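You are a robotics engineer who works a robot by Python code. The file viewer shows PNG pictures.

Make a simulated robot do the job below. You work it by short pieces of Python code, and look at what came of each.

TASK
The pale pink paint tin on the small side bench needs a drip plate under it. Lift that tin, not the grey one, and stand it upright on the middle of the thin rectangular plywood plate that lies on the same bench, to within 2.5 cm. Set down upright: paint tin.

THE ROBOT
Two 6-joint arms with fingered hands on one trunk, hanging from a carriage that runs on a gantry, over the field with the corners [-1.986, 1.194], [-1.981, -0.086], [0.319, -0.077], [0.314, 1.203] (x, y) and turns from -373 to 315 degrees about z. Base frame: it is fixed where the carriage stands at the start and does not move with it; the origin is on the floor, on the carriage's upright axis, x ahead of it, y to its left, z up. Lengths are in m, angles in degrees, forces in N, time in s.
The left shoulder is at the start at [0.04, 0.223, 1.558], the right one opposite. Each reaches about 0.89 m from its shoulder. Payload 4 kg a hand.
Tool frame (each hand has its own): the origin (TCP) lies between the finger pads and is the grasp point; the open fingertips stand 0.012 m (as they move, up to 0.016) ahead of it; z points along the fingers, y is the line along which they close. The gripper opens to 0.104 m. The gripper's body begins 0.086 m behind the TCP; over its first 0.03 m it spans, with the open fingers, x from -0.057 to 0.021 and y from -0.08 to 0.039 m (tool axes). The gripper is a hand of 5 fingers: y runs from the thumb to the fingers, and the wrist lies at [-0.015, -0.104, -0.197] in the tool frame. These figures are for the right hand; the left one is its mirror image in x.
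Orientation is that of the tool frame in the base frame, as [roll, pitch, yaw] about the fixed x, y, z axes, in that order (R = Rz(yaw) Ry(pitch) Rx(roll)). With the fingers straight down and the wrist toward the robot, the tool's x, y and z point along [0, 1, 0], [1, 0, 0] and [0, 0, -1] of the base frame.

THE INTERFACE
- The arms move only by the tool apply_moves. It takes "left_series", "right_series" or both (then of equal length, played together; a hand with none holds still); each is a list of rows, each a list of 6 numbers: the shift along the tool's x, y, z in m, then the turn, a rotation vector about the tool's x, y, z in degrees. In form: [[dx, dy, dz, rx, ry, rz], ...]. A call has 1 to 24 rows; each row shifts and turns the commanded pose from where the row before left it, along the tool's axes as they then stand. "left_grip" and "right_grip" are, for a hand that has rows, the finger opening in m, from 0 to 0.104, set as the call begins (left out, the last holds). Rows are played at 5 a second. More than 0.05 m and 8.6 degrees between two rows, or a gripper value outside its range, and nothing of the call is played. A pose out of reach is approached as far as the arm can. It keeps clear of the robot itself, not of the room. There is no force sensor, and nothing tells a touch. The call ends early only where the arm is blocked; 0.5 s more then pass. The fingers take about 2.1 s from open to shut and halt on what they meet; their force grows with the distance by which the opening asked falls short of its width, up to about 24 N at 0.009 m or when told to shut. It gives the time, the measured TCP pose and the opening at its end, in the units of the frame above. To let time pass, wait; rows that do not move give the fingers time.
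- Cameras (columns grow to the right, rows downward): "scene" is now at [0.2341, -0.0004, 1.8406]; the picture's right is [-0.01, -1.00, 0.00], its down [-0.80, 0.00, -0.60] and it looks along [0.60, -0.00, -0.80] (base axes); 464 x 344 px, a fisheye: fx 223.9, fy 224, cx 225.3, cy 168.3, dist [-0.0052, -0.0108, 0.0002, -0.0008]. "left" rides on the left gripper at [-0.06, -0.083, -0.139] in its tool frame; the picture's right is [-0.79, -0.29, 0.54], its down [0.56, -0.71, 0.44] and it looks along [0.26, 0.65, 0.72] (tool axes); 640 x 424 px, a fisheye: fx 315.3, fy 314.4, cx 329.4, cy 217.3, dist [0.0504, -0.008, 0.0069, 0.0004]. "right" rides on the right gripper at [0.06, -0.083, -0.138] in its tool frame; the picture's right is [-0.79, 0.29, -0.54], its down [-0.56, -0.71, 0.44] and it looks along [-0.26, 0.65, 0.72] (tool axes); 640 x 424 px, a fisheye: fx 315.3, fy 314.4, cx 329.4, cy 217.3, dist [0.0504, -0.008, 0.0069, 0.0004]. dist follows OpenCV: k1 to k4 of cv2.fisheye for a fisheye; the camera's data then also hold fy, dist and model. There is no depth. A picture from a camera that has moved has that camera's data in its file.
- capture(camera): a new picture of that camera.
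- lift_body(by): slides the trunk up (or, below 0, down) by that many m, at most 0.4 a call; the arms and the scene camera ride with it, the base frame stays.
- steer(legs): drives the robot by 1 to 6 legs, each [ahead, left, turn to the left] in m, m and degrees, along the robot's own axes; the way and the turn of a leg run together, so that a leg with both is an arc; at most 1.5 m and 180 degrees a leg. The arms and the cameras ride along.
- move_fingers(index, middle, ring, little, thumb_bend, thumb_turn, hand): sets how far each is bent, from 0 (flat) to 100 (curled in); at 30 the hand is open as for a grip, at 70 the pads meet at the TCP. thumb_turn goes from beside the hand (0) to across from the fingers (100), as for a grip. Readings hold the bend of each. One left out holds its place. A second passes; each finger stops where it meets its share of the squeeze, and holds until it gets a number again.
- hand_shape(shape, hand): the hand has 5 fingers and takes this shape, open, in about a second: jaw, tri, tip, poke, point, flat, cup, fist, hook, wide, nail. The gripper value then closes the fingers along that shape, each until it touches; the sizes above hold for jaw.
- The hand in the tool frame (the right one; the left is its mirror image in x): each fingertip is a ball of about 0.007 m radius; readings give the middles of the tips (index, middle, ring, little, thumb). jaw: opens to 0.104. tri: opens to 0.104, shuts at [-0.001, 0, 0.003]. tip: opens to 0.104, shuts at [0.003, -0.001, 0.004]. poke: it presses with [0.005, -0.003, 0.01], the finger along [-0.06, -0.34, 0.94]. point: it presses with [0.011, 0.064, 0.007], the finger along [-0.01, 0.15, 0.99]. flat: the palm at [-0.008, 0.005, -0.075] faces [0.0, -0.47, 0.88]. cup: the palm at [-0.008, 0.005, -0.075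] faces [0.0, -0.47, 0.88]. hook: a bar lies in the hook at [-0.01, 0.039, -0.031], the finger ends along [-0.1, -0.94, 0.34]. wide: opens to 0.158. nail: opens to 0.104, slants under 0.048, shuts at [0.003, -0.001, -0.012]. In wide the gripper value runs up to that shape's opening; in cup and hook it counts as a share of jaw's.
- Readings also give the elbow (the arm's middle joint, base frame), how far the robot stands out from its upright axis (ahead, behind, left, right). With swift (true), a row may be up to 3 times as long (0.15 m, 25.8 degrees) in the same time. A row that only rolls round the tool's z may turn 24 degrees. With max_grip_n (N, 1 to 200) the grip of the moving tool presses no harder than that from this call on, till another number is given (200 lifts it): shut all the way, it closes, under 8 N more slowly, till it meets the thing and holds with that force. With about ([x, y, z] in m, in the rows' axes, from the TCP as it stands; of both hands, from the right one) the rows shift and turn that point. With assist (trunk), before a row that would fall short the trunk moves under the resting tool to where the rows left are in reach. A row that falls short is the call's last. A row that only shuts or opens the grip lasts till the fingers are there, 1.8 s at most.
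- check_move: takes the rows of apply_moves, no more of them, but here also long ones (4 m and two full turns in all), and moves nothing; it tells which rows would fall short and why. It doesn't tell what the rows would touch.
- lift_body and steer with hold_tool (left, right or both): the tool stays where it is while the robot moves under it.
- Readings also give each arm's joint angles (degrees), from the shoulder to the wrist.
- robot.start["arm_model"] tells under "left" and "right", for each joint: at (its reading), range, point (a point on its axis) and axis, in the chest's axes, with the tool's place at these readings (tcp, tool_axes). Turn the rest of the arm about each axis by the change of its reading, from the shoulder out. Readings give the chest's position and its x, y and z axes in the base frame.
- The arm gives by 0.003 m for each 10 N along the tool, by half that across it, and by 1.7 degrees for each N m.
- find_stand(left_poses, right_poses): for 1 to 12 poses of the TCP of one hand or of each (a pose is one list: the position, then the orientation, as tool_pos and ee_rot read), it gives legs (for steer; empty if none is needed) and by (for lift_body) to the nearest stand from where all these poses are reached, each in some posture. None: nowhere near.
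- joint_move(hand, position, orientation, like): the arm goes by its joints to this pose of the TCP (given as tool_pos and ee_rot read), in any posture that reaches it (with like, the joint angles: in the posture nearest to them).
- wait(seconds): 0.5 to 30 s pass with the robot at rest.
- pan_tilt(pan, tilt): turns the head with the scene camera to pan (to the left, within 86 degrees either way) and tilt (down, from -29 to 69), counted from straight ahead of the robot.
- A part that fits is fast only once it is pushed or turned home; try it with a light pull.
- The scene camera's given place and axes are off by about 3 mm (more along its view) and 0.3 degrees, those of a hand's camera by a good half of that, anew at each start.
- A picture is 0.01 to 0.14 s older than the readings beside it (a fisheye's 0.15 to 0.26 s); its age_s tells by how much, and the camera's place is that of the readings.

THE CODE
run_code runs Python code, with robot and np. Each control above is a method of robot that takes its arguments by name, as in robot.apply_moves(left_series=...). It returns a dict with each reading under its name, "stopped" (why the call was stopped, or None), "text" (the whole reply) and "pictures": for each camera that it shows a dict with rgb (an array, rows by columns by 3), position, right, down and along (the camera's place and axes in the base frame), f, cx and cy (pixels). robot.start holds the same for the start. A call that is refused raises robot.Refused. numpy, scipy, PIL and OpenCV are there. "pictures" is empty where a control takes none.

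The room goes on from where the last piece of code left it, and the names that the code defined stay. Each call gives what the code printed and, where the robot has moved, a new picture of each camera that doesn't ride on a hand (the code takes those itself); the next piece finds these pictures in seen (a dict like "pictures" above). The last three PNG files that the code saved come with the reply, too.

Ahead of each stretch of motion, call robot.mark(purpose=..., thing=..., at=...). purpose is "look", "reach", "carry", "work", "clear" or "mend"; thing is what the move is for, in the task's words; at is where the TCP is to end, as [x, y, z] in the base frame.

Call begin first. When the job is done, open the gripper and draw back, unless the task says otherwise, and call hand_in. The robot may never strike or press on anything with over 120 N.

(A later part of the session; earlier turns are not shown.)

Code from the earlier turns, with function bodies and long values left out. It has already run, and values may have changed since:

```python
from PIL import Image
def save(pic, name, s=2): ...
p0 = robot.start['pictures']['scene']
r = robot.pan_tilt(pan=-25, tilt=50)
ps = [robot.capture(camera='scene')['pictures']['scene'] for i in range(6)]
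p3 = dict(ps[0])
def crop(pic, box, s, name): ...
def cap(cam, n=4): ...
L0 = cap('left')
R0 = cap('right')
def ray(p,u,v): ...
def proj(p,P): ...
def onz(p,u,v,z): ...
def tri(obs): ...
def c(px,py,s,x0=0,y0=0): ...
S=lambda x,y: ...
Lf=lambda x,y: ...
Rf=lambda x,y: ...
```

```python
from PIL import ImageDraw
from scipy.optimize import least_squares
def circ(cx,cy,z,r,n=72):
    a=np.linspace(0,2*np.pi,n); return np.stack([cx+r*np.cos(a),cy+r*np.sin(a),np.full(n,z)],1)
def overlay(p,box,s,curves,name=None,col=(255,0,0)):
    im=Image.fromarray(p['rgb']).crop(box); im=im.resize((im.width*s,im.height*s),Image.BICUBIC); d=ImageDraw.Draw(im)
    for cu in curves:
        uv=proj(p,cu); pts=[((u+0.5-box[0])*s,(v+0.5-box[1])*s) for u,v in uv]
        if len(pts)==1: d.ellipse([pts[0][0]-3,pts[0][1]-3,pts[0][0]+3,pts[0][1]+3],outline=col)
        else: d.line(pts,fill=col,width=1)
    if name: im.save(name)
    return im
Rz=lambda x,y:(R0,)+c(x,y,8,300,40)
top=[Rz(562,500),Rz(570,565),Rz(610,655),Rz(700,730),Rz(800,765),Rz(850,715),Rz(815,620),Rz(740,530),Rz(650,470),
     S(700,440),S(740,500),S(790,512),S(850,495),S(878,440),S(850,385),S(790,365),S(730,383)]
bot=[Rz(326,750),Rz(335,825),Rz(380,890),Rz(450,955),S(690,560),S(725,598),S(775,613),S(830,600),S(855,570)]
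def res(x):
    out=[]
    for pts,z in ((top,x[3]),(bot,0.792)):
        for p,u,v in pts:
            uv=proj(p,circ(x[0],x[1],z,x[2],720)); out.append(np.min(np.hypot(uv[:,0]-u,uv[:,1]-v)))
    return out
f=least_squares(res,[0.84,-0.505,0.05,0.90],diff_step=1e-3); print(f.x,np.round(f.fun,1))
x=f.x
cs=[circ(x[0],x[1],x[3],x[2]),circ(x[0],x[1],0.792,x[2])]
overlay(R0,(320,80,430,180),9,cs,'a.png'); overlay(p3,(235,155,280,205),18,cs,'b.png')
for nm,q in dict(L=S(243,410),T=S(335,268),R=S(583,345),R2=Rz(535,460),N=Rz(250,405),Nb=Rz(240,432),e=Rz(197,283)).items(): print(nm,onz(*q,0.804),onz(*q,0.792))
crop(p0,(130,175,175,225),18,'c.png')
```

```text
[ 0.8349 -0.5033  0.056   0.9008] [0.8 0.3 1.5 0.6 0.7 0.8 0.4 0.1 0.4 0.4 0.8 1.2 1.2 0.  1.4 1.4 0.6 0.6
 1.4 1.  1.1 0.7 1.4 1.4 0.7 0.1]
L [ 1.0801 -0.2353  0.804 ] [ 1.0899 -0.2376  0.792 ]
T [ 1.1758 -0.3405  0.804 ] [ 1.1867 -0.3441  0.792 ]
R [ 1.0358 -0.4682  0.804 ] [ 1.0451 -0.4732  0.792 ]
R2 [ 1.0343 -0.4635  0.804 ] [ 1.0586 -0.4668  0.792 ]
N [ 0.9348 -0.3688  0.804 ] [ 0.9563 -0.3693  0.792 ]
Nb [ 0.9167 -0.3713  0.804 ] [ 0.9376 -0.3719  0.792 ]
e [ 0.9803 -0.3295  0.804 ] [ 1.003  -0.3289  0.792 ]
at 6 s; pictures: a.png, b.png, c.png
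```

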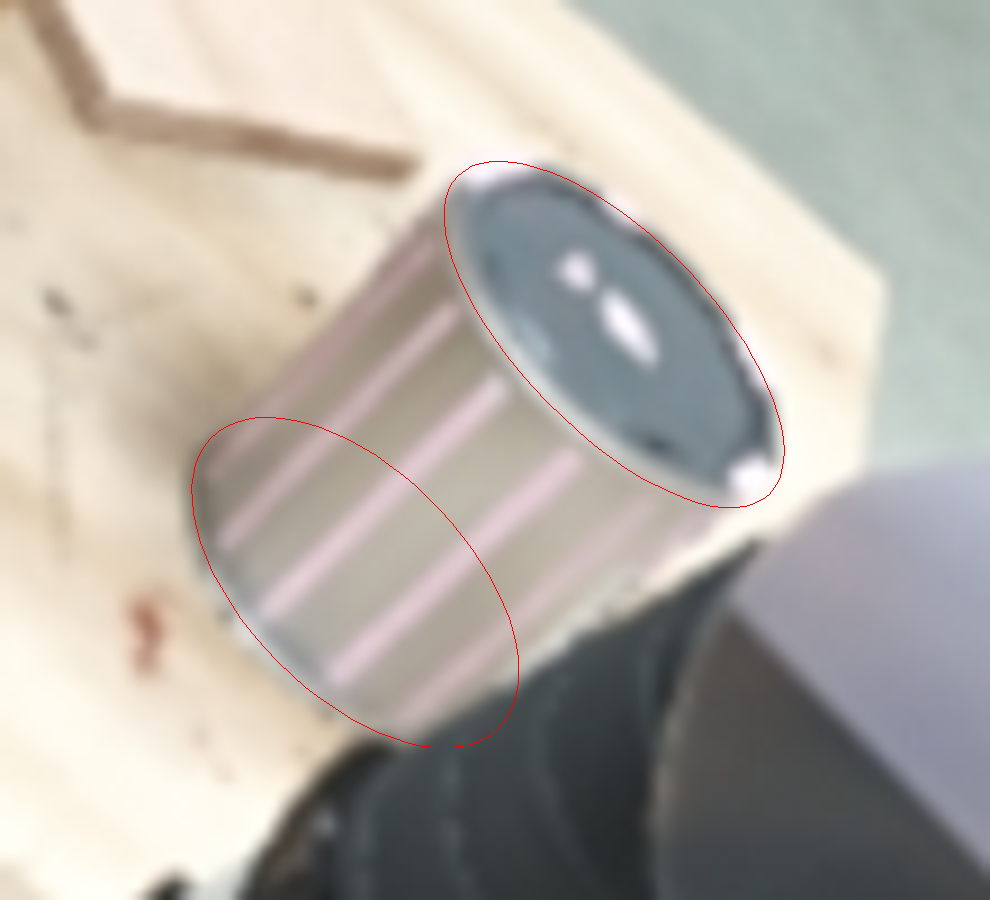

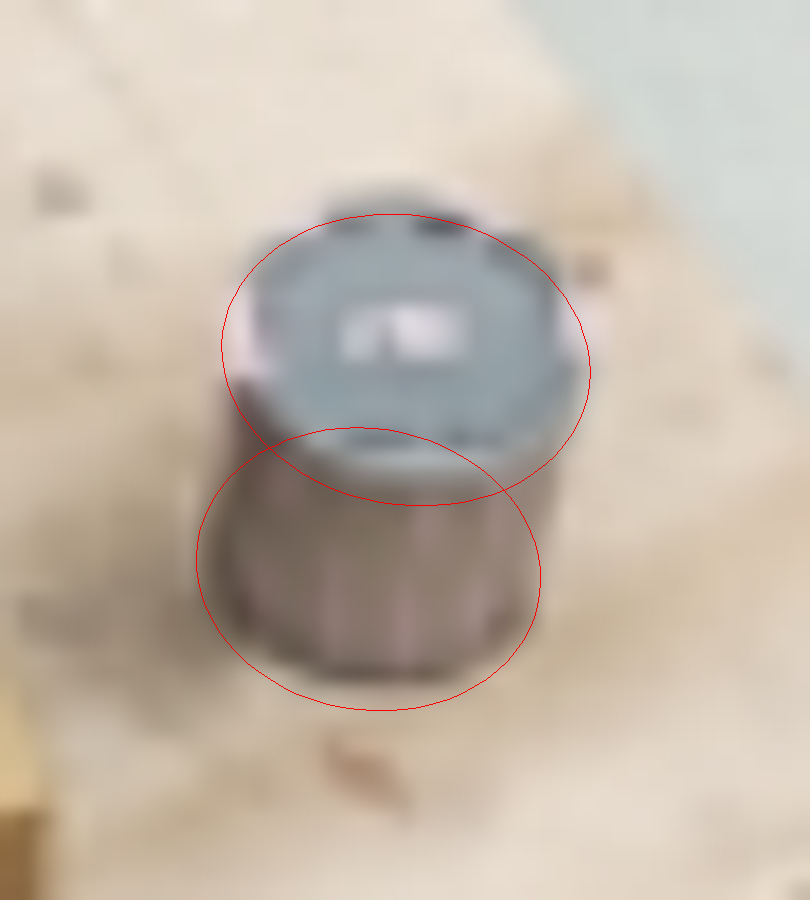

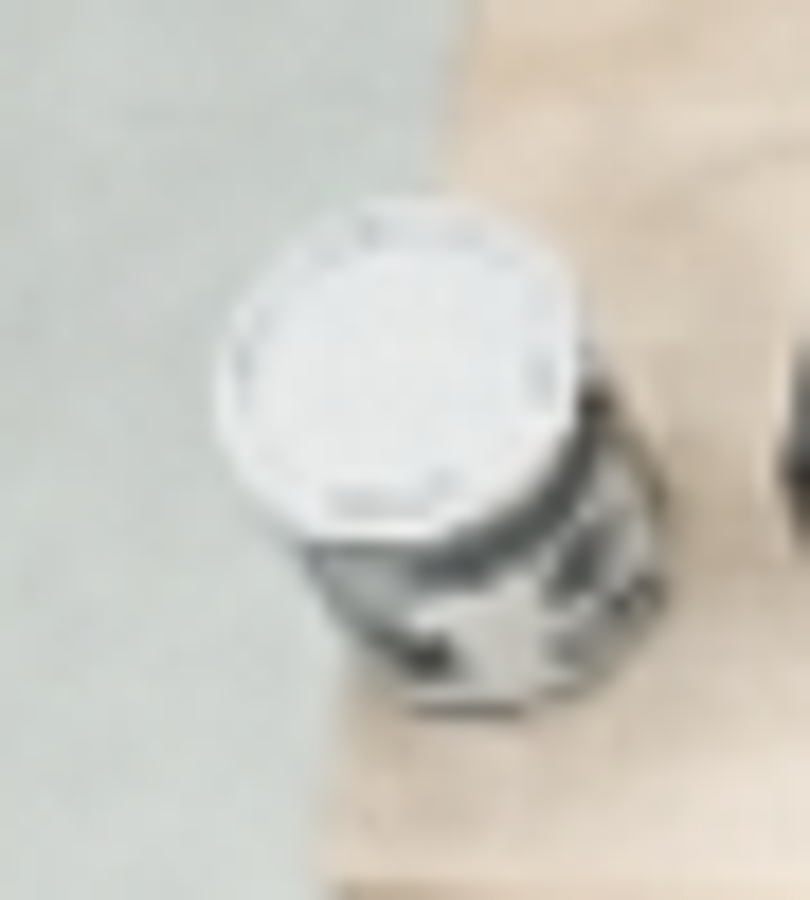

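```python
from scipy.spatial.transform import Rotation as Rot
AM=robot.start['arm_model']
def fk(side,q,pts=False):
    m=AM[side]; R=np.eye(3); t=np.zeros(3); P=[]
    for i in range(7):
        a=np.array(m['axis'][i],float); p=np.array(m['point'][i],float)
        P.append(R@p+t)
        if np.linalg.norm(a)<0.5: continue
        Ri=Rot.from_rotvec(a/np.linalg.norm(a)*np.radians(q[i]-m['at'][i])).as_matrix()
        t=t+R@(p-Ri@p); R=R@Ri
    T=R@np.array(m['tcp'])+t; Rt=R@np.array(m['tool_axes']).T
    return (T,Rt,np.array(P)) if pts else (T,Rt)
idx=[0,1,3,4,5,6]
def ik(side,T,Rt,q0):
    m=AM[side]; lo=np.array([m['range'][i][0] for i in idx]); hi=np.array([m['range'][i][1] for i in idx])
    def r(x):
        q=np.zeros(7); q[idx]=x; t,R=fk(side,q)
        return np.r_[(t-T)*100, Rot.from_matrix(R@Rt.T).as_rotvec()*20]
    s=least_squares(r,np.clip(np.array(q0,float)[idx],lo+.01,hi-.01),bounds=(lo,hi))
    q=np.zeros(7); q[idx]=s.x; return q, np.linalg.norm(s.fun)
def E(rpy): return Rot.from_euler('xyz',rpy,degrees=True).as_matrix()
def tochest(T,R,st):
    Rb=E([0,0,st[2]]); return Rb.T@(np.array(T)-np.array([st[0],st[1],st[3]])), Rb.T@R
tin=np.array([0.838,-0.504]); plate=np.array([1.057,-0.353])
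poses=[[*tin,0.98,180,0,80],[*tin,0.87,180,0,80],[*plate,0.94,180,0,80],[*plate,0.88,180,0,80],[*plate,1.0,180,0,80]]
print(robot.find_stand(right_poses=poses))
qr=robot.start['right_joint angles']
for st in ([0.3,-0.06,0,1.30],[0.3,-0.06,15,1.35],[0.3,-0.06,20,1.30],[0.3,-0.06,30,1.35],[0.3,-0.06,30,1.30]):
    print(st)
    for yaw in (70,90):
        q=qr
        for p in poses:
            T,R=tochest(p[:3],E([180,0,yaw]),st); q,e=ik('right',T,R,q); print('  ',yaw,np.round(q),round(e,2))
for nm,q in dict(FL=c(82,570,6,135,130),FR=c(1262,530,6,135,130),BL=c(170,70,6,135,130),BR=c(1118,66,6,135,130),greytin=c(140,465,6,135,130)).items(): print(nm,onz(p0,*q,0.792))
```

```text
{'stopped': None, 'text': 'legs: [[0.319, -0.0735, 0.0]]\nby: -0.4', 'legs': [[0.319, -0.0735, 0.0]], 'by': -0.4, 'pictures': {}}
[0.3, -0.06, 0, 1.3]
   70 [-52. 129.   0. 108.  22. -27. 124.] 0.0
   70 [-66. 133.   0.  98.   2. -23. 149.] 3.26
   70 [-62. 147.   0.  88.  -8. -16. 172.] 15.72
   70 [-66. 147.   0.  88.  -9. -19. 172.] 17.82
   70 [-56. 147.   0.  89.  -7. -12. 172.] 14.06
   90 [-52. 124.   0. 101.   7. -10. 117.] 0.0
   90 [-66. 132.   0.  88. -40. -12. 172.] 3.45
   90 [-62. 147.   0.  89. -25. -23. 172.] 15.68
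   90 [-66. 147.   0.  88. -25. -25. 172.] 17.71
   90 [-57. 147.   0.  90. -23. -18. 172.] 14.15
[0.3, -0.06, 15, 1.35]
   70 [-32.  79.   0. 112.  27. -54.  81.] 1.53
   70 [-17.  48.   0.  98.  16. -53.  54.] 0.0
   70 [ 38.  16.   0.  59.  -4. -64.  29.] 0.0
   70 [ 38.  15.   0.  47.  -7. -53.  31.] 0.0
   70 [ 40.  18.   0.  66.  -3. -74.  28.] 0.0
   90 [-32.  82.   0. 107.  38. -40.  57.] 2.96
   90 [-21.  55.   0.  97.  33. -40.  33.] 0.0
   90 [ 37.  20.   0.  61.  13. -63.   6.] 0.0
   90 [ 38.  19.   0.  49.  12. -52.   4.] 0.0
   90 [ 39.  22.   0.  69.  14. -72.   7.] 0.0
[0.3, -0.06, 20, 1.3]
   70 [-23.  78.   0. 114.  33. -75.  77.] 6.69
   70 [-46.  79.   0. 105.  13. -43.  98.] 1.59
   70 [-66. 140.   0.  85.  43. -19. 131.] 1.4
   70 [-66. 136.   0.  88.  33. -21. 139.] 6.28
   70 [-59. 140.   0.  87.  57. -21. 116.] 0.0
   90 [-21.  83.   0. 106.  54. -60.  47.] 8.34
   90 [-50.  82.   0.  97.  11. -22.  87.] 2.75
   90 [-66. 134.   0.  78.  16.  -6. 135.] 1.74
   90 [-66. 132.   0.  83.   9. -11. 141.] 6.49
   90 [-59. 135.   0.  84.  45.  -8. 106.] 0.0
[0.3, -0.06, 30, 1.35]
   70 [-48.  77.   0. 111.   9. -73. 105.] 10.59
   70 [-66.  80.   0.  93. -12. -34. 136.] 2.83
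   70 [-66. 121.   0.  86.  31. -24. 134.] 1.88
   70 [-66. 117.   0.  88.  24. -24. 138.] 6.94
   70 [-57. 120.   0.  90.  42. -28. 119.] 0.0
   90 [-51.  78.   0. 106.   5. -57.  94.] 12.74
   90 [-66.  83.   0.  78. -62. -12. 172.] 3.51
   90 [-66. 117.   0.  79.   4.  -9. 139.] 1.98
   90 [-66. 114.   0.  83.   1. -13. 139.] 6.97
   90 [-56. 114.   0.  86.  33. -14. 105.] 0.0
[0.3, -0.06, 30, 1.3]
   70 [-34.  76.   0. 114.  22. -88.  91.] 12.88
   70 [-61.  79.   0. 101.  -3. -50. 124.] 6.82
   70 [-60. 121.   0.  89.  41. -27. 122.] 0.0
   70 [-66. 120.   0.  87.  29. -24. 135.] 2.71
   70 [-46. 116.   0.  95.  51. -35. 105.] 0.0
   90 [-49.  99.   0.  53. 163. -52. -40.] 14.23
   90 [-65.  98.   0.  88. 164.  17. -40.] 8.3
   90 [-65. 130.   0.  74. 164.  -1.  -8.] 2.57
   90 [-66. 128.   0.  80. 164.   9. -10.] 3.52
   90 [-43. 110.   0.  93.  52. -24.  81.] 0.0
FL [0.6584 0.3987 0.792 ]
FR [ 0.6724 -0.6703  0.792 ]
BL [1.2505 0.4112 0.792 ]
BR [ 1.261  -0.6733  0.792 ]
greytin [0.7634 0.3599 0.792 ]
at 6 s; pictures: scene
```

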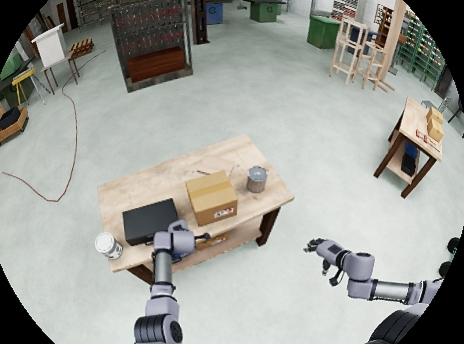

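```python
seed=[10,30,0,85,0,-55,40]
keys=[[*tin,0.97],[*tin,0.865],[*tin,0.93],[*plate,0.93],[*plate,0.877],[*plate,0.99]]
for st in ([0.3,-0.06,0,1.30],[0.3,-0.06,0,1.25],[0.3,-0.06,10,1.35],[0.3,-0.06,10,1.30],[0.3,-0.06,15,1.38],[0.3,-0.06,15,1.33],[0.3,-0.0,15,1.33],[0.27,-0.04,20,1.35]):
    print(st)
    for yaw in (80,):
        for p in keys:
            T,R=tochest(p,E([180,0,yaw]),st); q,e=ik('right',T,R,seed); 
            P=fk('right',q,True)[2]; Rb=E([0,0,st[2]]); el=Rb@P[3]+[st[0],st[1],st[3]]
            print('  ',yaw,np.round(q),round(e,2),'elbow',np.round(el,2))
```

```text
[0.3, -0.06, 0, 1.3]
   80 [ 16.  33.   0. 106.  25. -83.  17.] 0.0 elbow [ 0.45 -0.47  1.03]
   80 [ 11.  26.   0.  94.  19. -68.  13.] 0.0 elbow [ 0.43 -0.44  1.  ]
   80 [ 13.  30.   0. 102.  22. -78.  16.] 0.0 elbow [ 0.44 -0.46  1.02]
   80 [ 56.   0.   0.  37.  -7. -57.  12.] 0.0 elbow [ 0.64 -0.29  1.13]
   80 [ 60.   0.   0.  19.  -8. -43.  14.] 0.0 elbow [ 0.65 -0.29  1.15]
   80 [ 57.   0.   0.  46.  -6. -67.  10.] 0.0 elbow [ 0.65 -0.29  1.14]
[0.3, -0.06, 0, 1.25]
   80 [ 20.  35.   0. 109.  28. -90.  19.] 0.0 elbow [ 0.46 -0.48  1.  ]
   80 [ 12.  29.   0. 101.  21. -76.  15.] 0.0 elbow [ 0.43 -0.45  0.96]
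   80 [ 16.  33.   0. 107.  25. -85.  18.] 0.0 elbow [ 0.45 -0.47  0.98]
   80 [ 57.   0.   0.  45.  -6. -65.  10.] 0.0 elbow [ 0.64 -0.29  1.09]
   80 [ 56.   0.   0.  37.  -7. -56.  12.] 0.0 elbow [ 0.64 -0.29  1.08]
   80 [ 60.   0.   0.  50.  -6. -73.  10.] 0.0 elbow [ 0.65 -0.29  1.1 ]
[0.3, -0.06, 10, 1.35]
   80 [-13.  59.   0. 109.  32. -59.  44.] 0.0 elbow [ 0.42 -0.57  1.17]
   80 [ -7.  40.   0.  95.  23. -53.  29.] 0.0 elbow [ 0.41 -0.49  1.09]
   80 [-10.  51.   0. 104.  28. -58.  37.] 0.0 elbow [ 0.42 -0.54  1.13]
   80 [ 43.  12.   0.  50.  -0. -58.  15.] 0.0 elbow [ 0.64 -0.3   1.13]
   80 [ 45.  11.   0.  37.  -2. -47.  16.] 0.0 elbow [ 0.65 -0.29  1.13]
   80 [ 44.  13.   0.  59.   1. -68.  14.] 0.0 elbow [ 0.64 -0.3   1.13]
[0.3, -0.06, 10, 1.3]
   80 [-23.  80.   0. 114.  38. -50.  62.] 0.29 elbow [ 0.44 -0.61  1.23]
   80 [-10.  48.   0. 102.  27. -57.  35.] 0.0 elbow [ 0.41 -0.53  1.07]
   80 [-14.  62.   0. 111.  33. -58.  46.] 0.0 elbow [ 0.42 -0.57  1.14]
   80 [ 44.  12.   0.  58.   0. -67.  14.] 0.0 elbow [ 0.64 -0.3   1.08]
   80 [ 43.  12.   0.  50.  -0. -58.  15.] 0.0 elbow [ 0.64 -0.3   1.08]
   80 [ 47.  13.   0.  64.   1. -76.  13.] 0.0 elbow [ 0.65 -0.3   1.09]
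[0.3, -0.06, 15, 1.38]
   80 [-40.  81.   0. 106.  22. -36.  79.] 0.26 elbow [ 0.47 -0.6   1.32]
   80 [-16.  45.   0.  92.  22. -44.  38.] 0.0 elbow [ 0.42 -0.51  1.14]
   80 [-24.  59.   0. 102.  25. -45.  52.] 0.0 elbow [ 0.43 -0.56  1.21]
   80 [ 37.  17.   0.  53.   3. -56.  18.] 0.0 elbow [ 0.64 -0.31  1.14]
   80 [ 40.  16.   0.  39.   2. -44.  18.] 0.0 elbow [ 0.65 -0.3   1.14]
   80 [ 38.  19.   0.  63.   4. -67.  18.] 0.0 elbow [ 0.64 -0.32  1.14]
[0.3, -0.06, 15, 1.33]
   80 [-30.  80.   0. 111.  32. -50.  69.] 2.79 elbow [ 0.48 -0.59  1.26]
   80 [-22.  55.   0. 100.  24. -46.  48.] 0.0 elbow [ 0.43 -0.55  1.14]
   80 [-38.  80.   0. 107.  24. -39.  77.] 0.84 elbow [ 0.47 -0.6   1.27]
   80 [ 37.  19.   0.  62.   4. -65.  18.] 0.0 elbow [ 0.64 -0.31  1.09]
   80 [ 37.  17.   0.  53.   3. -55.  18.] 0.0 elbow [ 0.64 -0.31  1.09]
   80 [ 40.  20.   0.  69.   5. -74.  17.] 0.0 elbow [ 0.65 -0.32  1.1 ]
[0.3, -0.0, 15, 1.33]
   80 [-30.  83.   0. 100.  45. -43.  57.] 4.23 elbow [ 0.49 -0.53  1.28]
   80 [-27.  63.   0.  93.  32. -35.  48.] 0.0 elbow [ 0.44 -0.51  1.18]
   80 [-39.  83.   0.  98.  33. -31.  69.] 2.2 elbow [ 0.48 -0.54  1.28]
   80 [ 38.  25.   0.  59.  11. -62.  14.] 0.0 elbow [ 0.64 -0.29  1.1 ]
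   80 [ 38.  23.   0.  49.  10. -53.  13.] 0.0 elbow [ 0.64 -0.28  1.1 ]
   80 [ 39.  27.   0.  66.  13. -72.  14.] 0.0 elbow [ 0.65 -0.3   1.11]
[0.27, -0.04, 20, 1.35]
   80 [-35.  82.   0. 100.  35. -41.  70.] 4.02 elbow [ 0.5  -0.56  1.29]
   80 [-26.  60.   0.  92.  27. -36.  53.] 0.0 elbow [ 0.44 -0.53  1.18]
   80 [-44.  82.   0.  97.  23. -30.  83.] 1.67 elbow [ 0.49 -0.56  1.3 ]
   80 [ 38.  26.   0.  53.  10. -58.  17.] 0.0 elbow [ 0.64 -0.3   1.13]
   80 [ 41.  24.   0.  40.   8. -47.  16.] 0.0 elbow [ 0.65 -0.29  1.13]
   80 [ 39.  28.   0.  62.  11. -68.  18.] 0.0 elbow [ 0.64 -0.31  1.13]
at 6 s; pictures: none, as the robot has not moved
```

```python
from scipy.spatial.transform import Slerp
def rows_through(p0_,R0_,wps,step=0.04,astep=7.0,nmin=1):
    """wps: list of (pos,R) already dense -> tool-frame rows"""
    rows=[]; p,R=np.array(p0_,float),R0_
    for q,Q in wps:
        rows.append([*(R.T@(np.array(q)-p)),*np.degrees(Rot.from_matrix(R.T@Q).as_rotvec())]); p,R=np.array(q),Q
    return [[float(v) for v in r_] for r_ in rows]
def ease(n):
    s=np.arange(1,n+1)/n; return 0.5*s+0.5*(0.5-0.5*np.cos(np.pi*s))
def bez(ctrl,Ra,Rb,n):
    ctrl=[np.array(c_,float) for c_ in ctrl]
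    def B(t):
        P=ctrl
        while len(P)>1: P=[a*(1-t)+b*t for a,b in zip(P[:-1],P[1:])]
        return P[0]
    ts=np.linspace(0,1,400); pts=np.array([B(t) for t in ts]); L=np.r_[0,np.cumsum(np.linalg.norm(np.diff(pts,axis=0),axis=1))]
    sl=Slerp([0,1],Rot.from_matrix([Ra,Rb]))
    return [(B(np.interp(s*L[-1],L,ts)),sl(min(s,1)).as_matrix()) for s in ease(n)]
def simulate(side,wps,q,st):
    for T,R in wps:
        t,r_=tochest(T,R,st); q,e=ik(side,t,r_,q); P=fk(side,q,True)[2]
        print(np.round(T,3),np.round(q),round(e,2),np.round(E([0,0,st[2]])@P[3]+[st[0],st[1],st[3]],2))
    return q
ST=[0.30,-0.06,5,1.32]; st0=[0,0,0,1.5574]
YAW=82
for p in keys:
    T,R=tochest(p,E([180,0,YAW]),ST); q,e=ik('right',T,R,seed); print(np.round(q),round(e,2))
Tp,Rp=tochest([*tin,0.985],E([180,0,YAW]),ST); Tp=Tp+[0,0,1.5574]; print(Tp)
rd=r
wr=bez([rd['right_tool_pos'],Tp],E(rd['right_ee_rot']),Rp,14)
simulate('right',wr,rd['right_joint angles'],st0)
print()
wl=bez([rd['left_tool_pos'],[0.5,0.1,1.1],[0.27,0.27,1.13]],E(rd['left_ee_rot']),E([180,0,90]),14)
simulate('left',wl,rd['left_joint angles'],st0)
```

```text
[  3.  46.   0. 109.  32. -73.  27.] 0.0
[  2.  35.   0.  96.  24. -61.  19.] 0.0
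[  2.  42.   0. 104.  28. -69.  24.] 0.0
[ 49.   6.   0.  46.  -2. -59.  10.] 0.0
[ 51.   6.   0.  33.  -3. -48.  11.] 0.0
[ 51.   7.   0.  54.  -1. -69.   9.] 0.0
[ 0.4973 -0.4892  1.2224]
[ 0.285 -0.417  1.085] [-55.  61.   0. 122.  -4. -31.  65.] 0.0 [-0.08 -0.52  1.44]
[ 0.297 -0.421  1.093] [-55.  65.   0. 122.  -4. -32.  69.] 0.0 [-0.06 -0.53  1.45]
[ 0.312 -0.426  1.102] [-55.  70.   0. 121.  -5. -32.  76.] 0.0 [-0.04 -0.55  1.47]
[ 0.329 -0.432  1.113] [-54.  75.   0. 121.  -3. -33.  80.] 0.11 [-0.02 -0.55  1.48]
[ 0.347 -0.438  1.125] [-51.  75.   0. 121.   3. -35.  76.] 0.18 [-0.01 -0.56  1.48]
[ 0.366 -0.445  1.137] [-47.  76.   0. 121.   9. -37.  72.] 0.13 [ 0.   -0.56  1.48]
[ 0.387 -0.452  1.151] [-46.  81.   0. 120.  11. -36.  77.] 0.0 [ 0.02 -0.56  1.5 ]
[ 0.407 -0.458  1.164] [-47.  88.   0. 118.  12. -34.  84.] 0.0 [ 0.05 -0.57  1.53]
[ 0.426 -0.465  1.176] [-47.  94.   0. 117.  13. -32.  89.] 0.0 [ 0.08 -0.57  1.55]
[ 0.445 -0.471  1.188] [-47.  99.   0. 115.  15. -30.  93.] 0.0 [ 0.1  -0.56  1.57]
[ 0.461 -0.477  1.199] [-47. 103.   0. 113.  17. -29.  96.] 0.0 [ 0.12 -0.56  1.59]
[ 0.476 -0.482  1.209] [-47. 107.   0. 111.  19. -27.  98.] 0.0 [ 0.13 -0.55  1.6 ]
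[ 0.488 -0.486  1.216] [-47. 109.   0. 109.  21. -26. 100.] 0.0 [ 0.14 -0.55  1.61]
[ 0.497 -0.489  1.222] [-47. 112.   0. 108.  22. -25. 101.] 0.0 [ 0.15 -0.54  1.62]

[ 0.609 -0.019  0.992] [  29.  -17.    0.   49.  155.   43. -164.] 0.0 [0.23 0.12 1.28]
[ 0.593 -0.003  1.006] [  23.  -17.    0.   61.  158.   48. -169.] 0.0 [0.2  0.12 1.27]
[0.573 0.017 1.021] [  17.  -16.    0.   72.  159.   53. -172.] 0.52 [0.17 0.13 1.25]
[0.549 0.04  1.038] [  12.  -16.    0.   82.  160.   58. -172.] 1.69 [0.14 0.13 1.24]
[0.522 0.066 1.054] [   7.  -14.    0.   92.  162.   62. -172.] 2.75 [0.11 0.14 1.23]
[0.492 0.093 1.069] [   2.  -12.    0.  102.  164.   66. -172.] 3.53 [0.08 0.15 1.22]
[0.459 0.121 1.083] [  -4.  -10.    0.  111.  164.   69. -172.] 4.18 [0.05 0.16 1.22]
[0.426 0.149 1.095] [ -10.   -8.    0.  120.  164.   71. -172.] 4.69 [0.01 0.17 1.22]
[0.393 0.175 1.105] [ -16.   -5.    0.  127.  164.   72. -172.] 5.09 [-0.02  0.19  1.22]
[0.362 0.2   1.113] [ -21.   -2.    0.  133.  164.   72. -172.] 5.43 [-0.06  0.21  1.23]
[0.333 0.223 1.12 ] [ -26.    1.    0.  138.  164.   72. -172.] 5.8 [-0.09  0.23  1.24]
[0.308 0.242 1.124] [ -31.    4.    0.  142.  164.   73. -172.] 6.26 [-0.11  0.25  1.25]
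[0.286 0.258 1.128] [ -39.   14.    0.  144.  164.   65. -161.] 6.63 [-0.15  0.3   1.28]
[0.27 0.27 1.13] [-56.  85.   0. 144. 164.  47. -83.] 5.16 [0.03 0.57 1.52]
at 6 s; pictures: none, as the robot has not moved
```

```python
ql0=np.array(rd['left_joint angles']); ql1=np.array([-32,10,0,126,152,55,-150.])
n=16
T0,R0m=fk('left',ql0)
wl=[]
for s in ease(n):
    # flex the elbow a little ahead of the shoulder, so the hand rises as it draws back
    sv=np.array([s,s,0,s**0.85,s,s,s]); T,R=fk('left',ql0+sv*(ql1-ql0)); wl.append((T+[0,0,1.5574],R))
    print(np.round(wl[-1][0],3),np.round(Rot.from_matrix(R).as_euler('xyz',degrees=True)))
rows_l=rows_through(T0+[0,0,1.5574],R0m,wl)
print(np.abs(np.array(rows_l)).max(0), max(np.linalg.norm(r_[:3]) for r_ in rows_l))
wr=bez([rd['right_tool_pos'],[0.49,-0.38,1.08],Tp],E(rd['right_ee_rot']),Rp,n)
simulate('right',wr,rd['right_joint angles'],st0)
rows_r=rows_through(rd['right_tool_pos'],E(rd['right_ee_rot']),wr)
print(robot.check_move(left_series=rows_l,right_series=rows_r)['text'])
```

```text
[ 0.629 -0.016  0.988] [178.   0.  92.]
[0.63  0.006 0.987] [176.   0.  94.]
[0.624 0.032 0.984] [175.  -0.  97.]
[0.613 0.062 0.979] [174.  -1. 100.]
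[0.597 0.094 0.974] [173.  -2. 102.]
[0.574 0.126 0.97 ] [172.  -3. 105.]
[0.548 0.158 0.967] [171.  -5. 107.]
[0.518 0.187 0.968] [171.  -6. 109.]
[0.486 0.213 0.972] [170.  -8. 110.]
[0.455 0.234 0.979] [169.  -9. 111.]
[0.424 0.251 0.988] [168. -11. 111.]
[0.396 0.263 0.998] [168. -12. 112.]
[0.371 0.272 1.01 ] [167. -13. 111.]
[0.35  0.278 1.021] [167. -14. 111.]
[0.332 0.281 1.031] [167. -15. 111.]
[0.319 0.283 1.039] [167. -15. 110.]
[0.0372 0.0217 0.0115 2.15   1.8171 2.5648] 0.041757193748821184
[ 0.287 -0.412  1.079] [-51.  55.   0. 123.   3. -34.  53.] 0.0 [-0.09 -0.5   1.41]
[ 0.302 -0.41   1.079] [-46.  51.   0. 123.   8. -39.  45.] 0.0 [-0.09 -0.49  1.38]
[ 0.319 -0.408  1.081] [-40.  47.   0. 123.  12. -43.  38.] 0.0 [-0.09 -0.47  1.36]
[ 0.338 -0.407  1.083] [-35.  43.   0. 122.  15. -48.  33.] 0.0 [-0.08 -0.46  1.33]
[ 0.36  -0.406  1.086] [-29.  40.   0. 121.  17. -53.  29.] 0.0 [-0.06 -0.44  1.31]
[ 0.383 -0.406  1.091] [-23.  37.   0. 119.  18. -57.  26.] 0.0 [-0.04 -0.43  1.29]
[ 0.407 -0.409  1.099] [-18.  35.   0. 117.  19. -61.  24.] 0.0 [-0.02 -0.42  1.28]
[ 0.429 -0.413  1.11 ] [-13.  34.   0. 115.  20. -64.  23.] 0.0 [ 0.01 -0.41  1.27]
[ 0.45  -0.42   1.123] [ -8.  34.   0. 113.  21. -67.  22.] 0.0 [ 0.03 -0.41  1.27]
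[ 0.466 -0.43   1.139] [ -4.  35.   0. 112.  22. -69.  22.] 0.0 [ 0.05 -0.42  1.27]
[ 0.478 -0.441  1.156] [ -2.  37.   0. 111.  24. -71.  23.] 0.0 [ 0.06 -0.43  1.28]
[ 0.487 -0.452  1.173] [  0.  39.   0. 111.  26. -72.  24.] 0.0 [ 0.07 -0.44  1.29]
[ 0.492 -0.464  1.188] [  2.  41.   0. 110.  28. -73.  25.] 0.0 [ 0.08 -0.45  1.3 ]
[ 0.495 -0.474  1.202] [  3.  44.   0. 110.  30. -74.  26.] 0.0 [ 0.08 -0.46  1.31]
[ 0.497 -0.482  1.213] [  3.  46.   0. 110.  32. -74.  27.] 0.0 [ 0.08 -0.47  1.32]
[ 0.497 -0.489  1.222] [  4.  48.   0. 110.  34. -74.  28.] 0.0 [ 0.08 -0.48  1.33]
every row is in reach
left fingertips at the last pose, as now bent (base frame): [[0.377, 0.291, 1.046], [0.371, 0.311, 1.051], [0.364, 0.329, 1.06], [0.35, 0.344, 1.082], [0.264, 0.268, 1.024]]
right fingertips at the last pose, as now bent (base frame): [[0.557, -0.49, 1.221], [0.553, -0.51, 1.22], [0.548, -0.531, 1.224], [0.539, -0.553, 1.242], [0.44, -0.474, 1.222]]
at 6 s; pictures: scene
```

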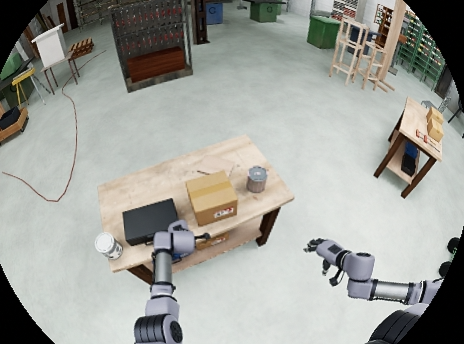

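```python
def toworld(T,st): return E([0,0,st[2]])@T+[st[0],st[1],st[3]]
for ql1 in ([-36,12,0,138,155,65,-152.],[-42,15,0,138,155,60,-150.],[-48,20,0,136,155,52,-145.],[-52,30,0,134,155,48,-135.]):
    T,R,P=fk('left',np.array(ql1),True); print(ql1,np.round(T+[0,0,1.5574],3),np.round(Rot.from_matrix(R).as_euler('xyz',degrees=True)),'world tips',toworld(T+R@[0,0.07,0.01],ST),'elbow',P[3])
```

```text
[-36, 12, 0, 138, 155, 65, -152.0] [0.292 0.277 1.091] [169. -15. 111.] world tips [0.6303 0.2713 0.8573] elbow [-0.1333  0.2945 -0.2902]
[-42, 15, 0, 138, 155, 60, -150.0] [0.261 0.28  1.077] [170. -16. 107.] world tips [0.6009 0.268  0.8421] elbow [-0.1599  0.312  -0.2673]
[-48, 20, 0, 136, 155, 52, -145.0] [0.232 0.285 1.057] [170. -15. 103.] world tips [0.5734 0.2649 0.822 ] elbow [-0.1801  0.3406 -0.2389]
[-52, 30, 0, 134, 155, 48, -135.0] [0.212 0.309 1.045] [170. -14.  99.] world tips [0.5526 0.2834 0.8094] elbow [-0.1762  0.395  -0.2074]
at 6 s; pictures: none, as the robot has not moved
```

```python
ql1=np.array([-46,18,0,138,155,57,-147.]); wl=[]
for s in ease(n):
    sv=np.array([s,s,0,s**0.85,s,s**0.7,s]); T,R=fk('left',ql0+sv*(ql1-ql0)); wl.append((T+[0,0,1.5574],R))
rows_l=rows_through(T0+[0,0,1.5574],R0m,wl)
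print(max(np.linalg.norm(r_[:3]) for r_ in rows_l), min(w[0][2] for w in wl))
ck=robot.check_move(left_series=rows_l,right_series=rows_r)['text']; print(ck)
if 'every row is in reach' in ck and max(np.linalg.norm(r_[:3]) for r_ in rows_l)<0.05:
    robot.mark(purpose="reach", thing="pale pink paint tin", at=[0.838,-0.504,0.865])
    robot.hand_shape(shape='wide',hand='right')
    rd=robot.apply_moves(left_series=rows_l,right_series=rows_r); print(rd['stopped'])
    if rd['stopped'] is None:
        rd=robot.steer(legs=[[0.297,-0.075,5]])
    print(rd['text'])
    R1=cap('right'); save(R1,'R1.png',2)
    S1=cap('scene'); save(S1,'S1.png',3)
```

```text
0.04965200745878809 0.9517040116195384
every row is in reach
left fingertips at the last pose, as now bent (base frame): [[0.298, 0.288, 1.073], [0.294, 0.308, 1.077], [0.288, 0.326, 1.087], [0.277, 0.342, 1.11], [0.183, 0.272, 1.058]]
right fingertips at the last pose, as now bent (base frame): [[0.557, -0.49, 1.221], [0.553, -0.51, 1.22], [0.548, -0.531, 1.224], [0.539, -0.553, 1.242], [0.44, -0.474, 1.222]]
None
clock: 13.0
left_tool_pos: [0.5174, 0.2419, 1.0673]
left_ee_rot: [170.1, -15.7, 110.6]
left_gripper_width: 0.104
left_shape: jaw
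left_bend: [30.0, 30.0, 30.0, 30.0, 30.0, 98.0]
left_fingertips: [[-0.0114, 0.0578, 0.0027], [0.0101, 0.0583, 0.0036], [0.032, 0.0582, -0.0003], [0.0548, 0.0544, -0.0184], [-0.0006, -0.0593, 0.0012]]
left_joint angles: [-46.1, 17.1, 0.0, 137.7, 154.3, 56.4, -147.1]
left_elbow: [0.102, 0.2442, 1.309]
right_tool_pos: [0.8452, -0.5022, 1.2241]
right_ee_rot: [-180.0, -0.2, 82.4]
right_gripper_width: 0.1571
right_shape: wide
right_bend: [12.0, 14.0, 11.0, 0.0, 1.0, 96.0]
right_fingertips: [[0.0143, 0.0848, -0.018], [-0.0108, 0.0857, -0.016], [-0.0341, 0.0859, -0.0198], [-0.0593, 0.0751, -0.0366], [0.0, -0.0841, -0.0135]]
right_joint angles: [3.8, 48.4, 0.0, 110.0, 34.1, -73.9, 28.3]
right_elbow: [0.4323, -0.5308, 1.3279]
trunk travel left (down, up): [-0.731, 0.069]
robot x, y, heading: [0.3011, -0.06, 5.1]
stands out: [0.595, 0.248, 0.388, 0.573]
chest position: [0.3042, -0.0611, 1.5573]
chest axes: [[0.9959, 0.0905, 0.0001], [-0.0905, 0.9959, 0.0], [-0.0001, 0.0, 1.0]]
head pan, tilt: [-24.9, 50.1]
at 13 s; pictures: scene, R1.png, S1.png
```

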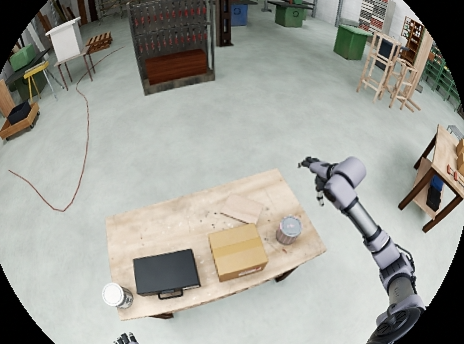

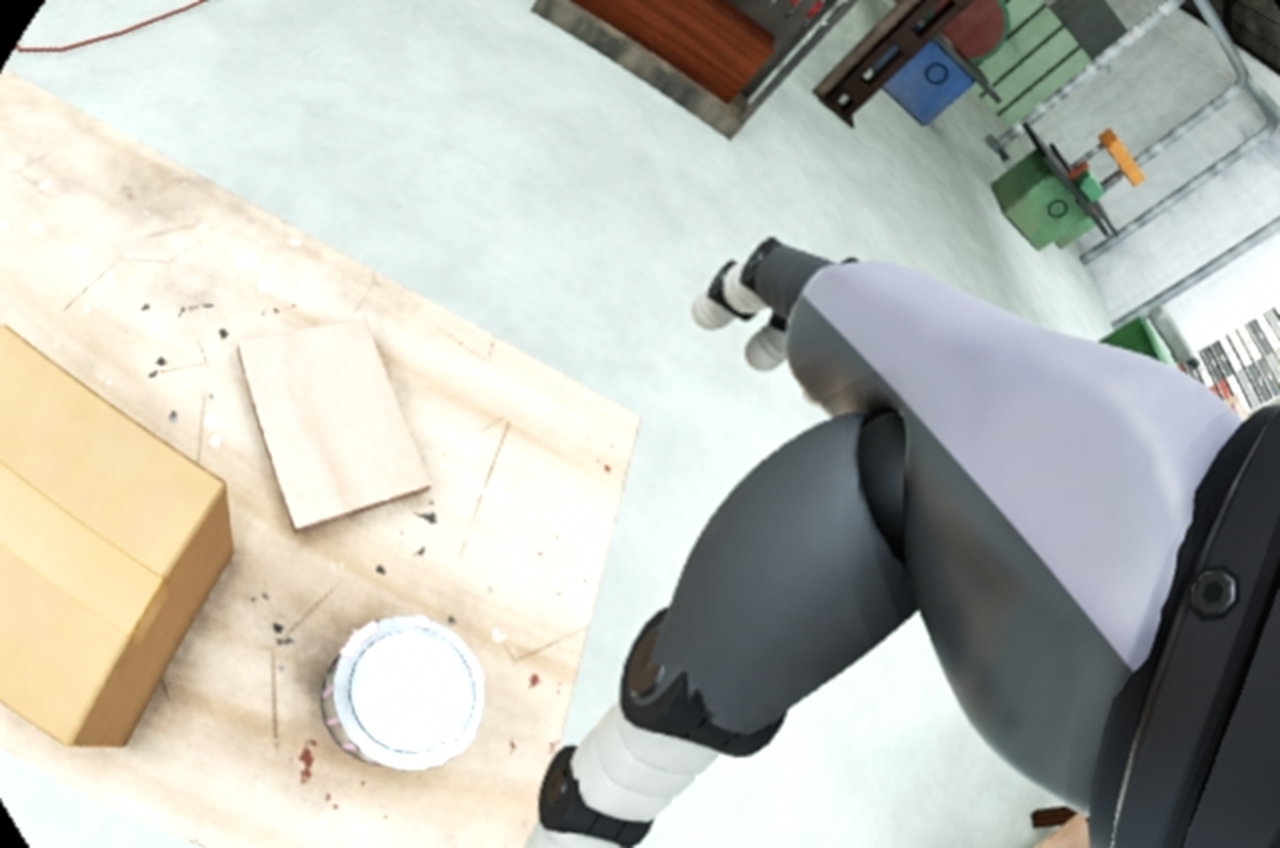

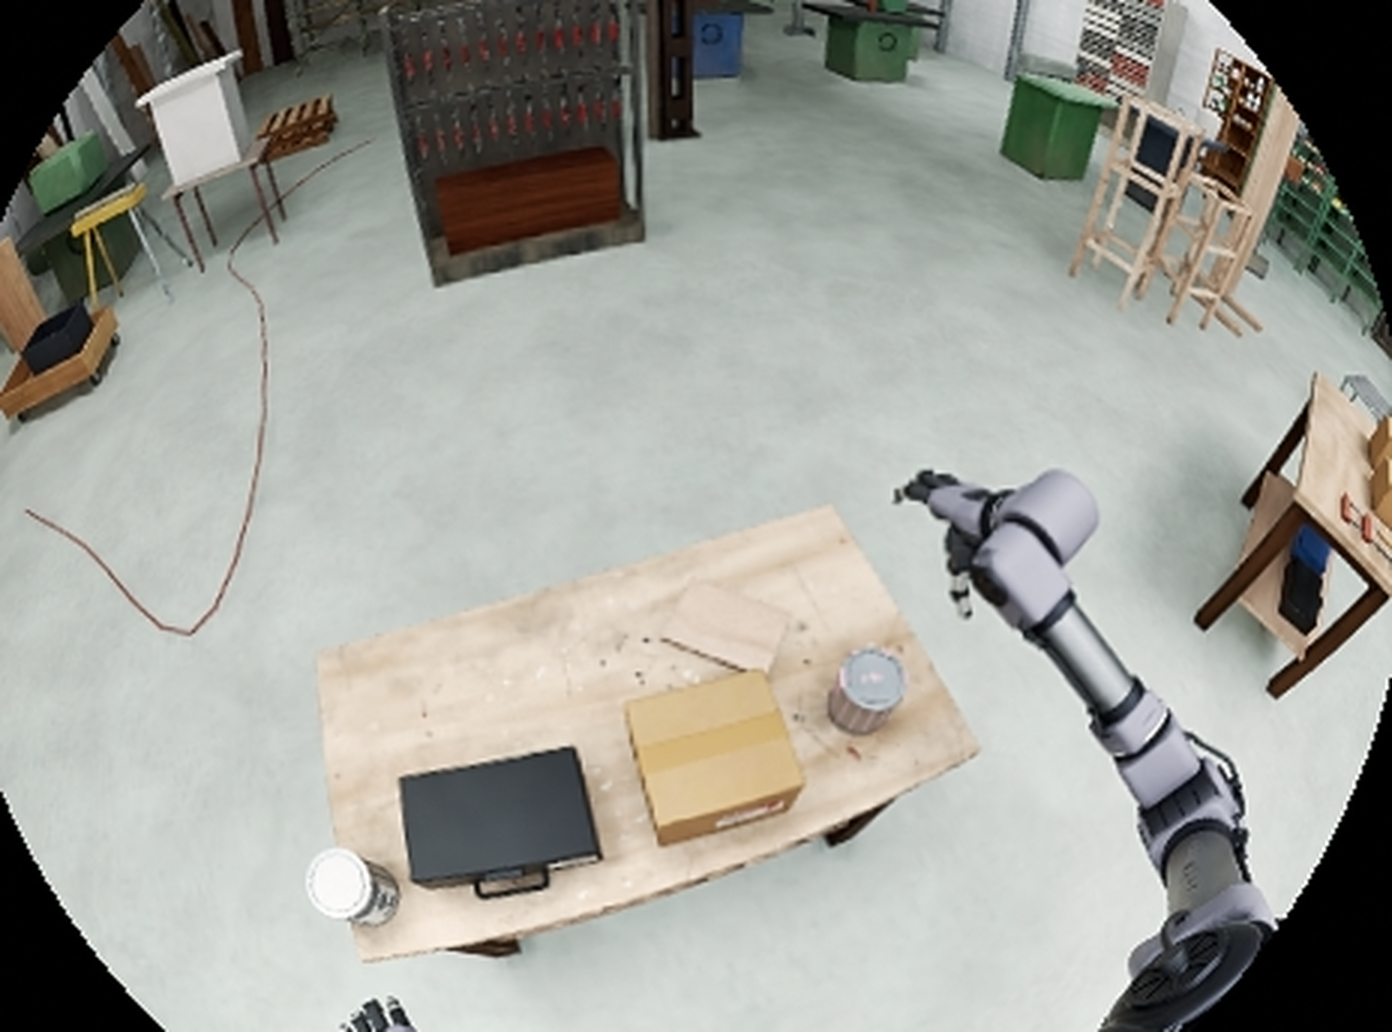

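```python
R1f=lambda x,y:(R1,)+c(x,y,2)
print('plate N top',tri([R1f(296,527),Rz(250,405)]))
print('plate R top',tri([R1f(429,486),Rz(535,460)]))
print('stain',tri([R1f(307,762),Rz(290,880),Lf(1245,116)]))
print('dark spot',tri([R1f(279,629),Rz(210,588)]))
print('dark spot2',tri([R1f(381,570),Rz(432,582)]))
print('box BR top',tri([R1f(225,483),Rz(385,42)]))
print('box FR bot',tri([R1f(125,746),Rf(557,245),Lf(1174,255)]))
print('bench corner',tri([R1f(639,418),Rz(945,570)]))
cor=np.array([onz(*R1f(*q),0.803) for q in [(237,343),(365,319),(429,486),(296,527)]]); print(cor,cor.mean(0),np.linalg.norm(cor-np.roll(cor,1,0),axis=1))
cs=[circ(x[0],x[1],x[3],x[2]),circ(x[0],x[1],0.792,x[2])]
overlay(R1,(150,295,255,400),9,cs,'a.png')
overlay(R1,(105,145,230,280),8,[np.vstack([cor,cor[:1]])],'b.png')
```

```text
plate N top (array([ 0.9542, -0.3717,  0.7927]), [0.0025, 0.0025])
plate R top (array([ 1.0501, -0.4675,  0.7961]), [0.0019, 0.0019])
stain (array([ 0.7682, -0.4619,  0.7855]), [0.0032, 0.0042, 0.0043])
dark spot (array([ 0.867 , -0.3961,  0.7809]), [0.0028, 0.0028])
dark spot2 (array([ 0.9568, -0.4585,  0.7807]), [0.0025, 0.0025])
box BR top (array([ 0.9101, -0.3323,  0.942 ]), [0.0009, 0.0009])
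box FR bot (array([ 0.7185, -0.321 ,  0.7876]), [0.0032, 0.0034, 0.0041])
bench corner (array([ 1.2711, -0.6694,  0.7809]), [0.002, 0.002])
[[ 1.0853 -0.233   0.803 ]
 [ 1.1859 -0.3281  0.803 ]
 [ 1.0464 -0.4689  0.803 ]
 [ 0.9506 -0.3753  0.803 ]] [ 1.0671 -0.3514  0.803 ] [0.196  0.1384 0.1982 0.134 ]
at 13 s; pictures: a.png, b.png
```

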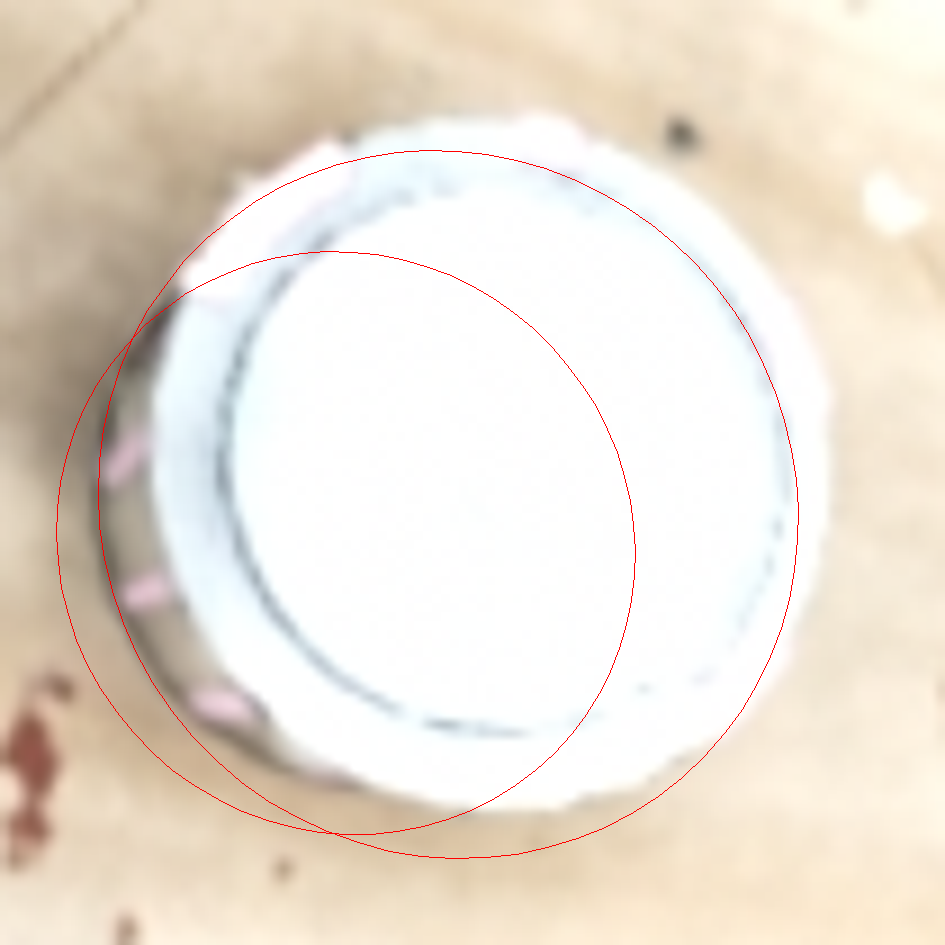

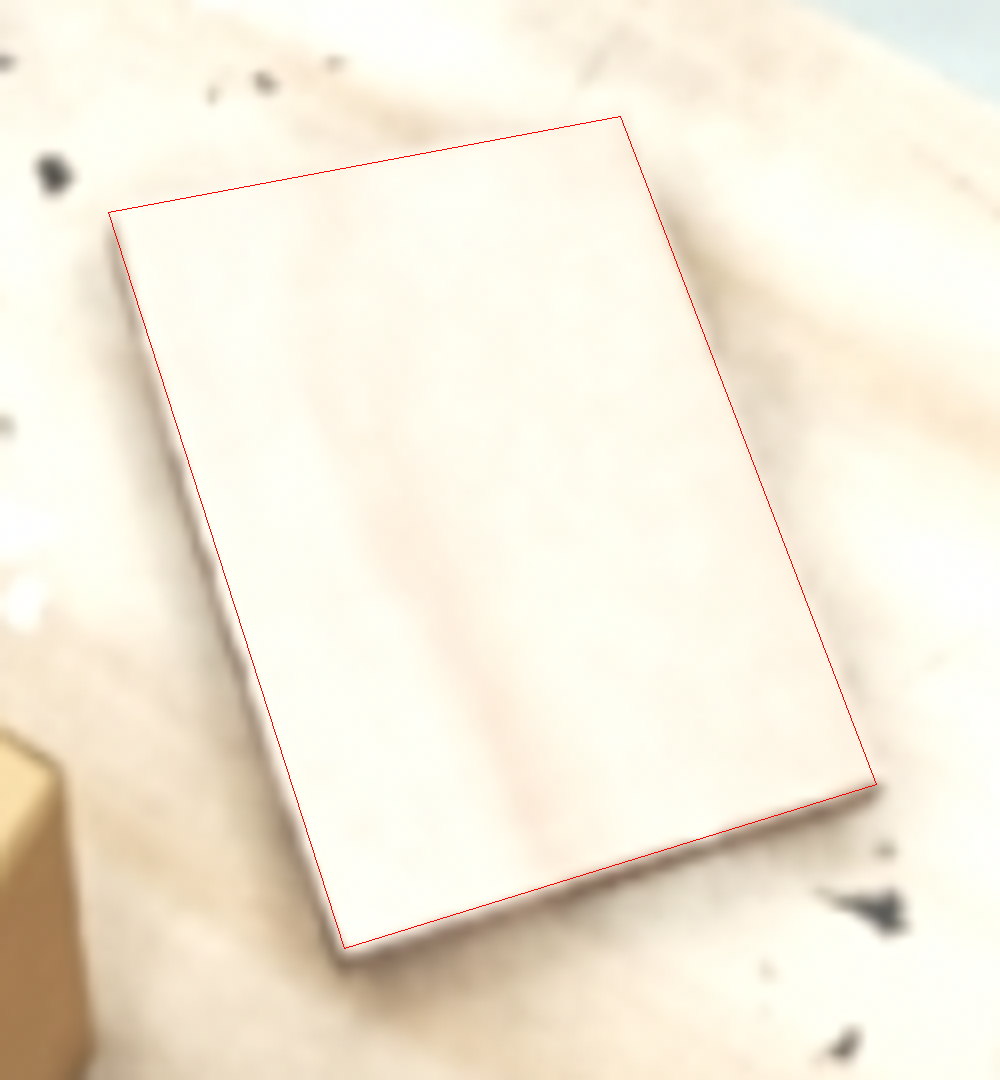

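```python
robot.mark(purpose="reach", thing="pale pink paint tin", at=[0.844,-0.509,0.865])
rd=robot.lift_body(by=-0.237); print(rd['text'])
R2=cap('right'); save(R2,'R2.png',2)
S2=cap('scene'); save(S2,'S2.png',3)
L2=cap('left'); save(L2,'L2.png',2)
```

```text
clock: 16.5
left_tool_pos: [0.5176, 0.2419, 0.8323]
left_ee_rot: [170.1, -15.7, 110.6]
left_gripper_width: 0.104
left_shape: jaw
left_bend: [30.0, 30.0, 30.0, 30.0, 30.0, 98.0]
left_fingertips: [[-0.0114, 0.0578, 0.0027], [0.0101, 0.0583, 0.0036], [0.032, 0.0582, -0.0003], [0.0548, 0.0544, -0.0184], [-0.0006, -0.0593, 0.0012]]
left_joint angles: [-46.1, 17.1, 0.0, 137.8, 154.3, 56.4, -147.1]
left_elbow: [0.0989, 0.247, 1.0732]
right_tool_pos: [0.8444, -0.503, 0.9865]
right_ee_rot: [-180.0, -0.2, 82.4]
right_gripper_width: 0.1571
right_shape: wide
right_bend: [12.0, 14.0, 11.0, 0.0, 1.0, 96.0]
right_fingertips: [[0.0143, 0.0848, -0.018], [-0.0108, 0.0857, -0.016], [-0.0341, 0.0859, -0.0198], [-0.0593, 0.0751, -0.0366], [0.0, -0.0841, -0.0135]]
right_joint angles: [3.7, 48.4, 0.0, 110.1, 34.0, -73.9, 28.4]
right_elbow: [0.4339, -0.531, 1.0983]
trunk travel left (down, up): [-0.494, 0.306]
robot x, y, heading: [0.3034, -0.0595, 5.2]
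stands out: [0.594, 0.248, 0.388, 0.573]
chest position: [0.3054, -0.0615, 1.3213]
chest axes: [[0.9959, 0.0906, -0.0001], [-0.0906, 0.9959, 0.0], [0.0001, 0.0, 1.0]]
head pan, tilt: [-24.9, 50.1]
at 16 s; pictures: scene, R2.png, S2.png, L2.png
```

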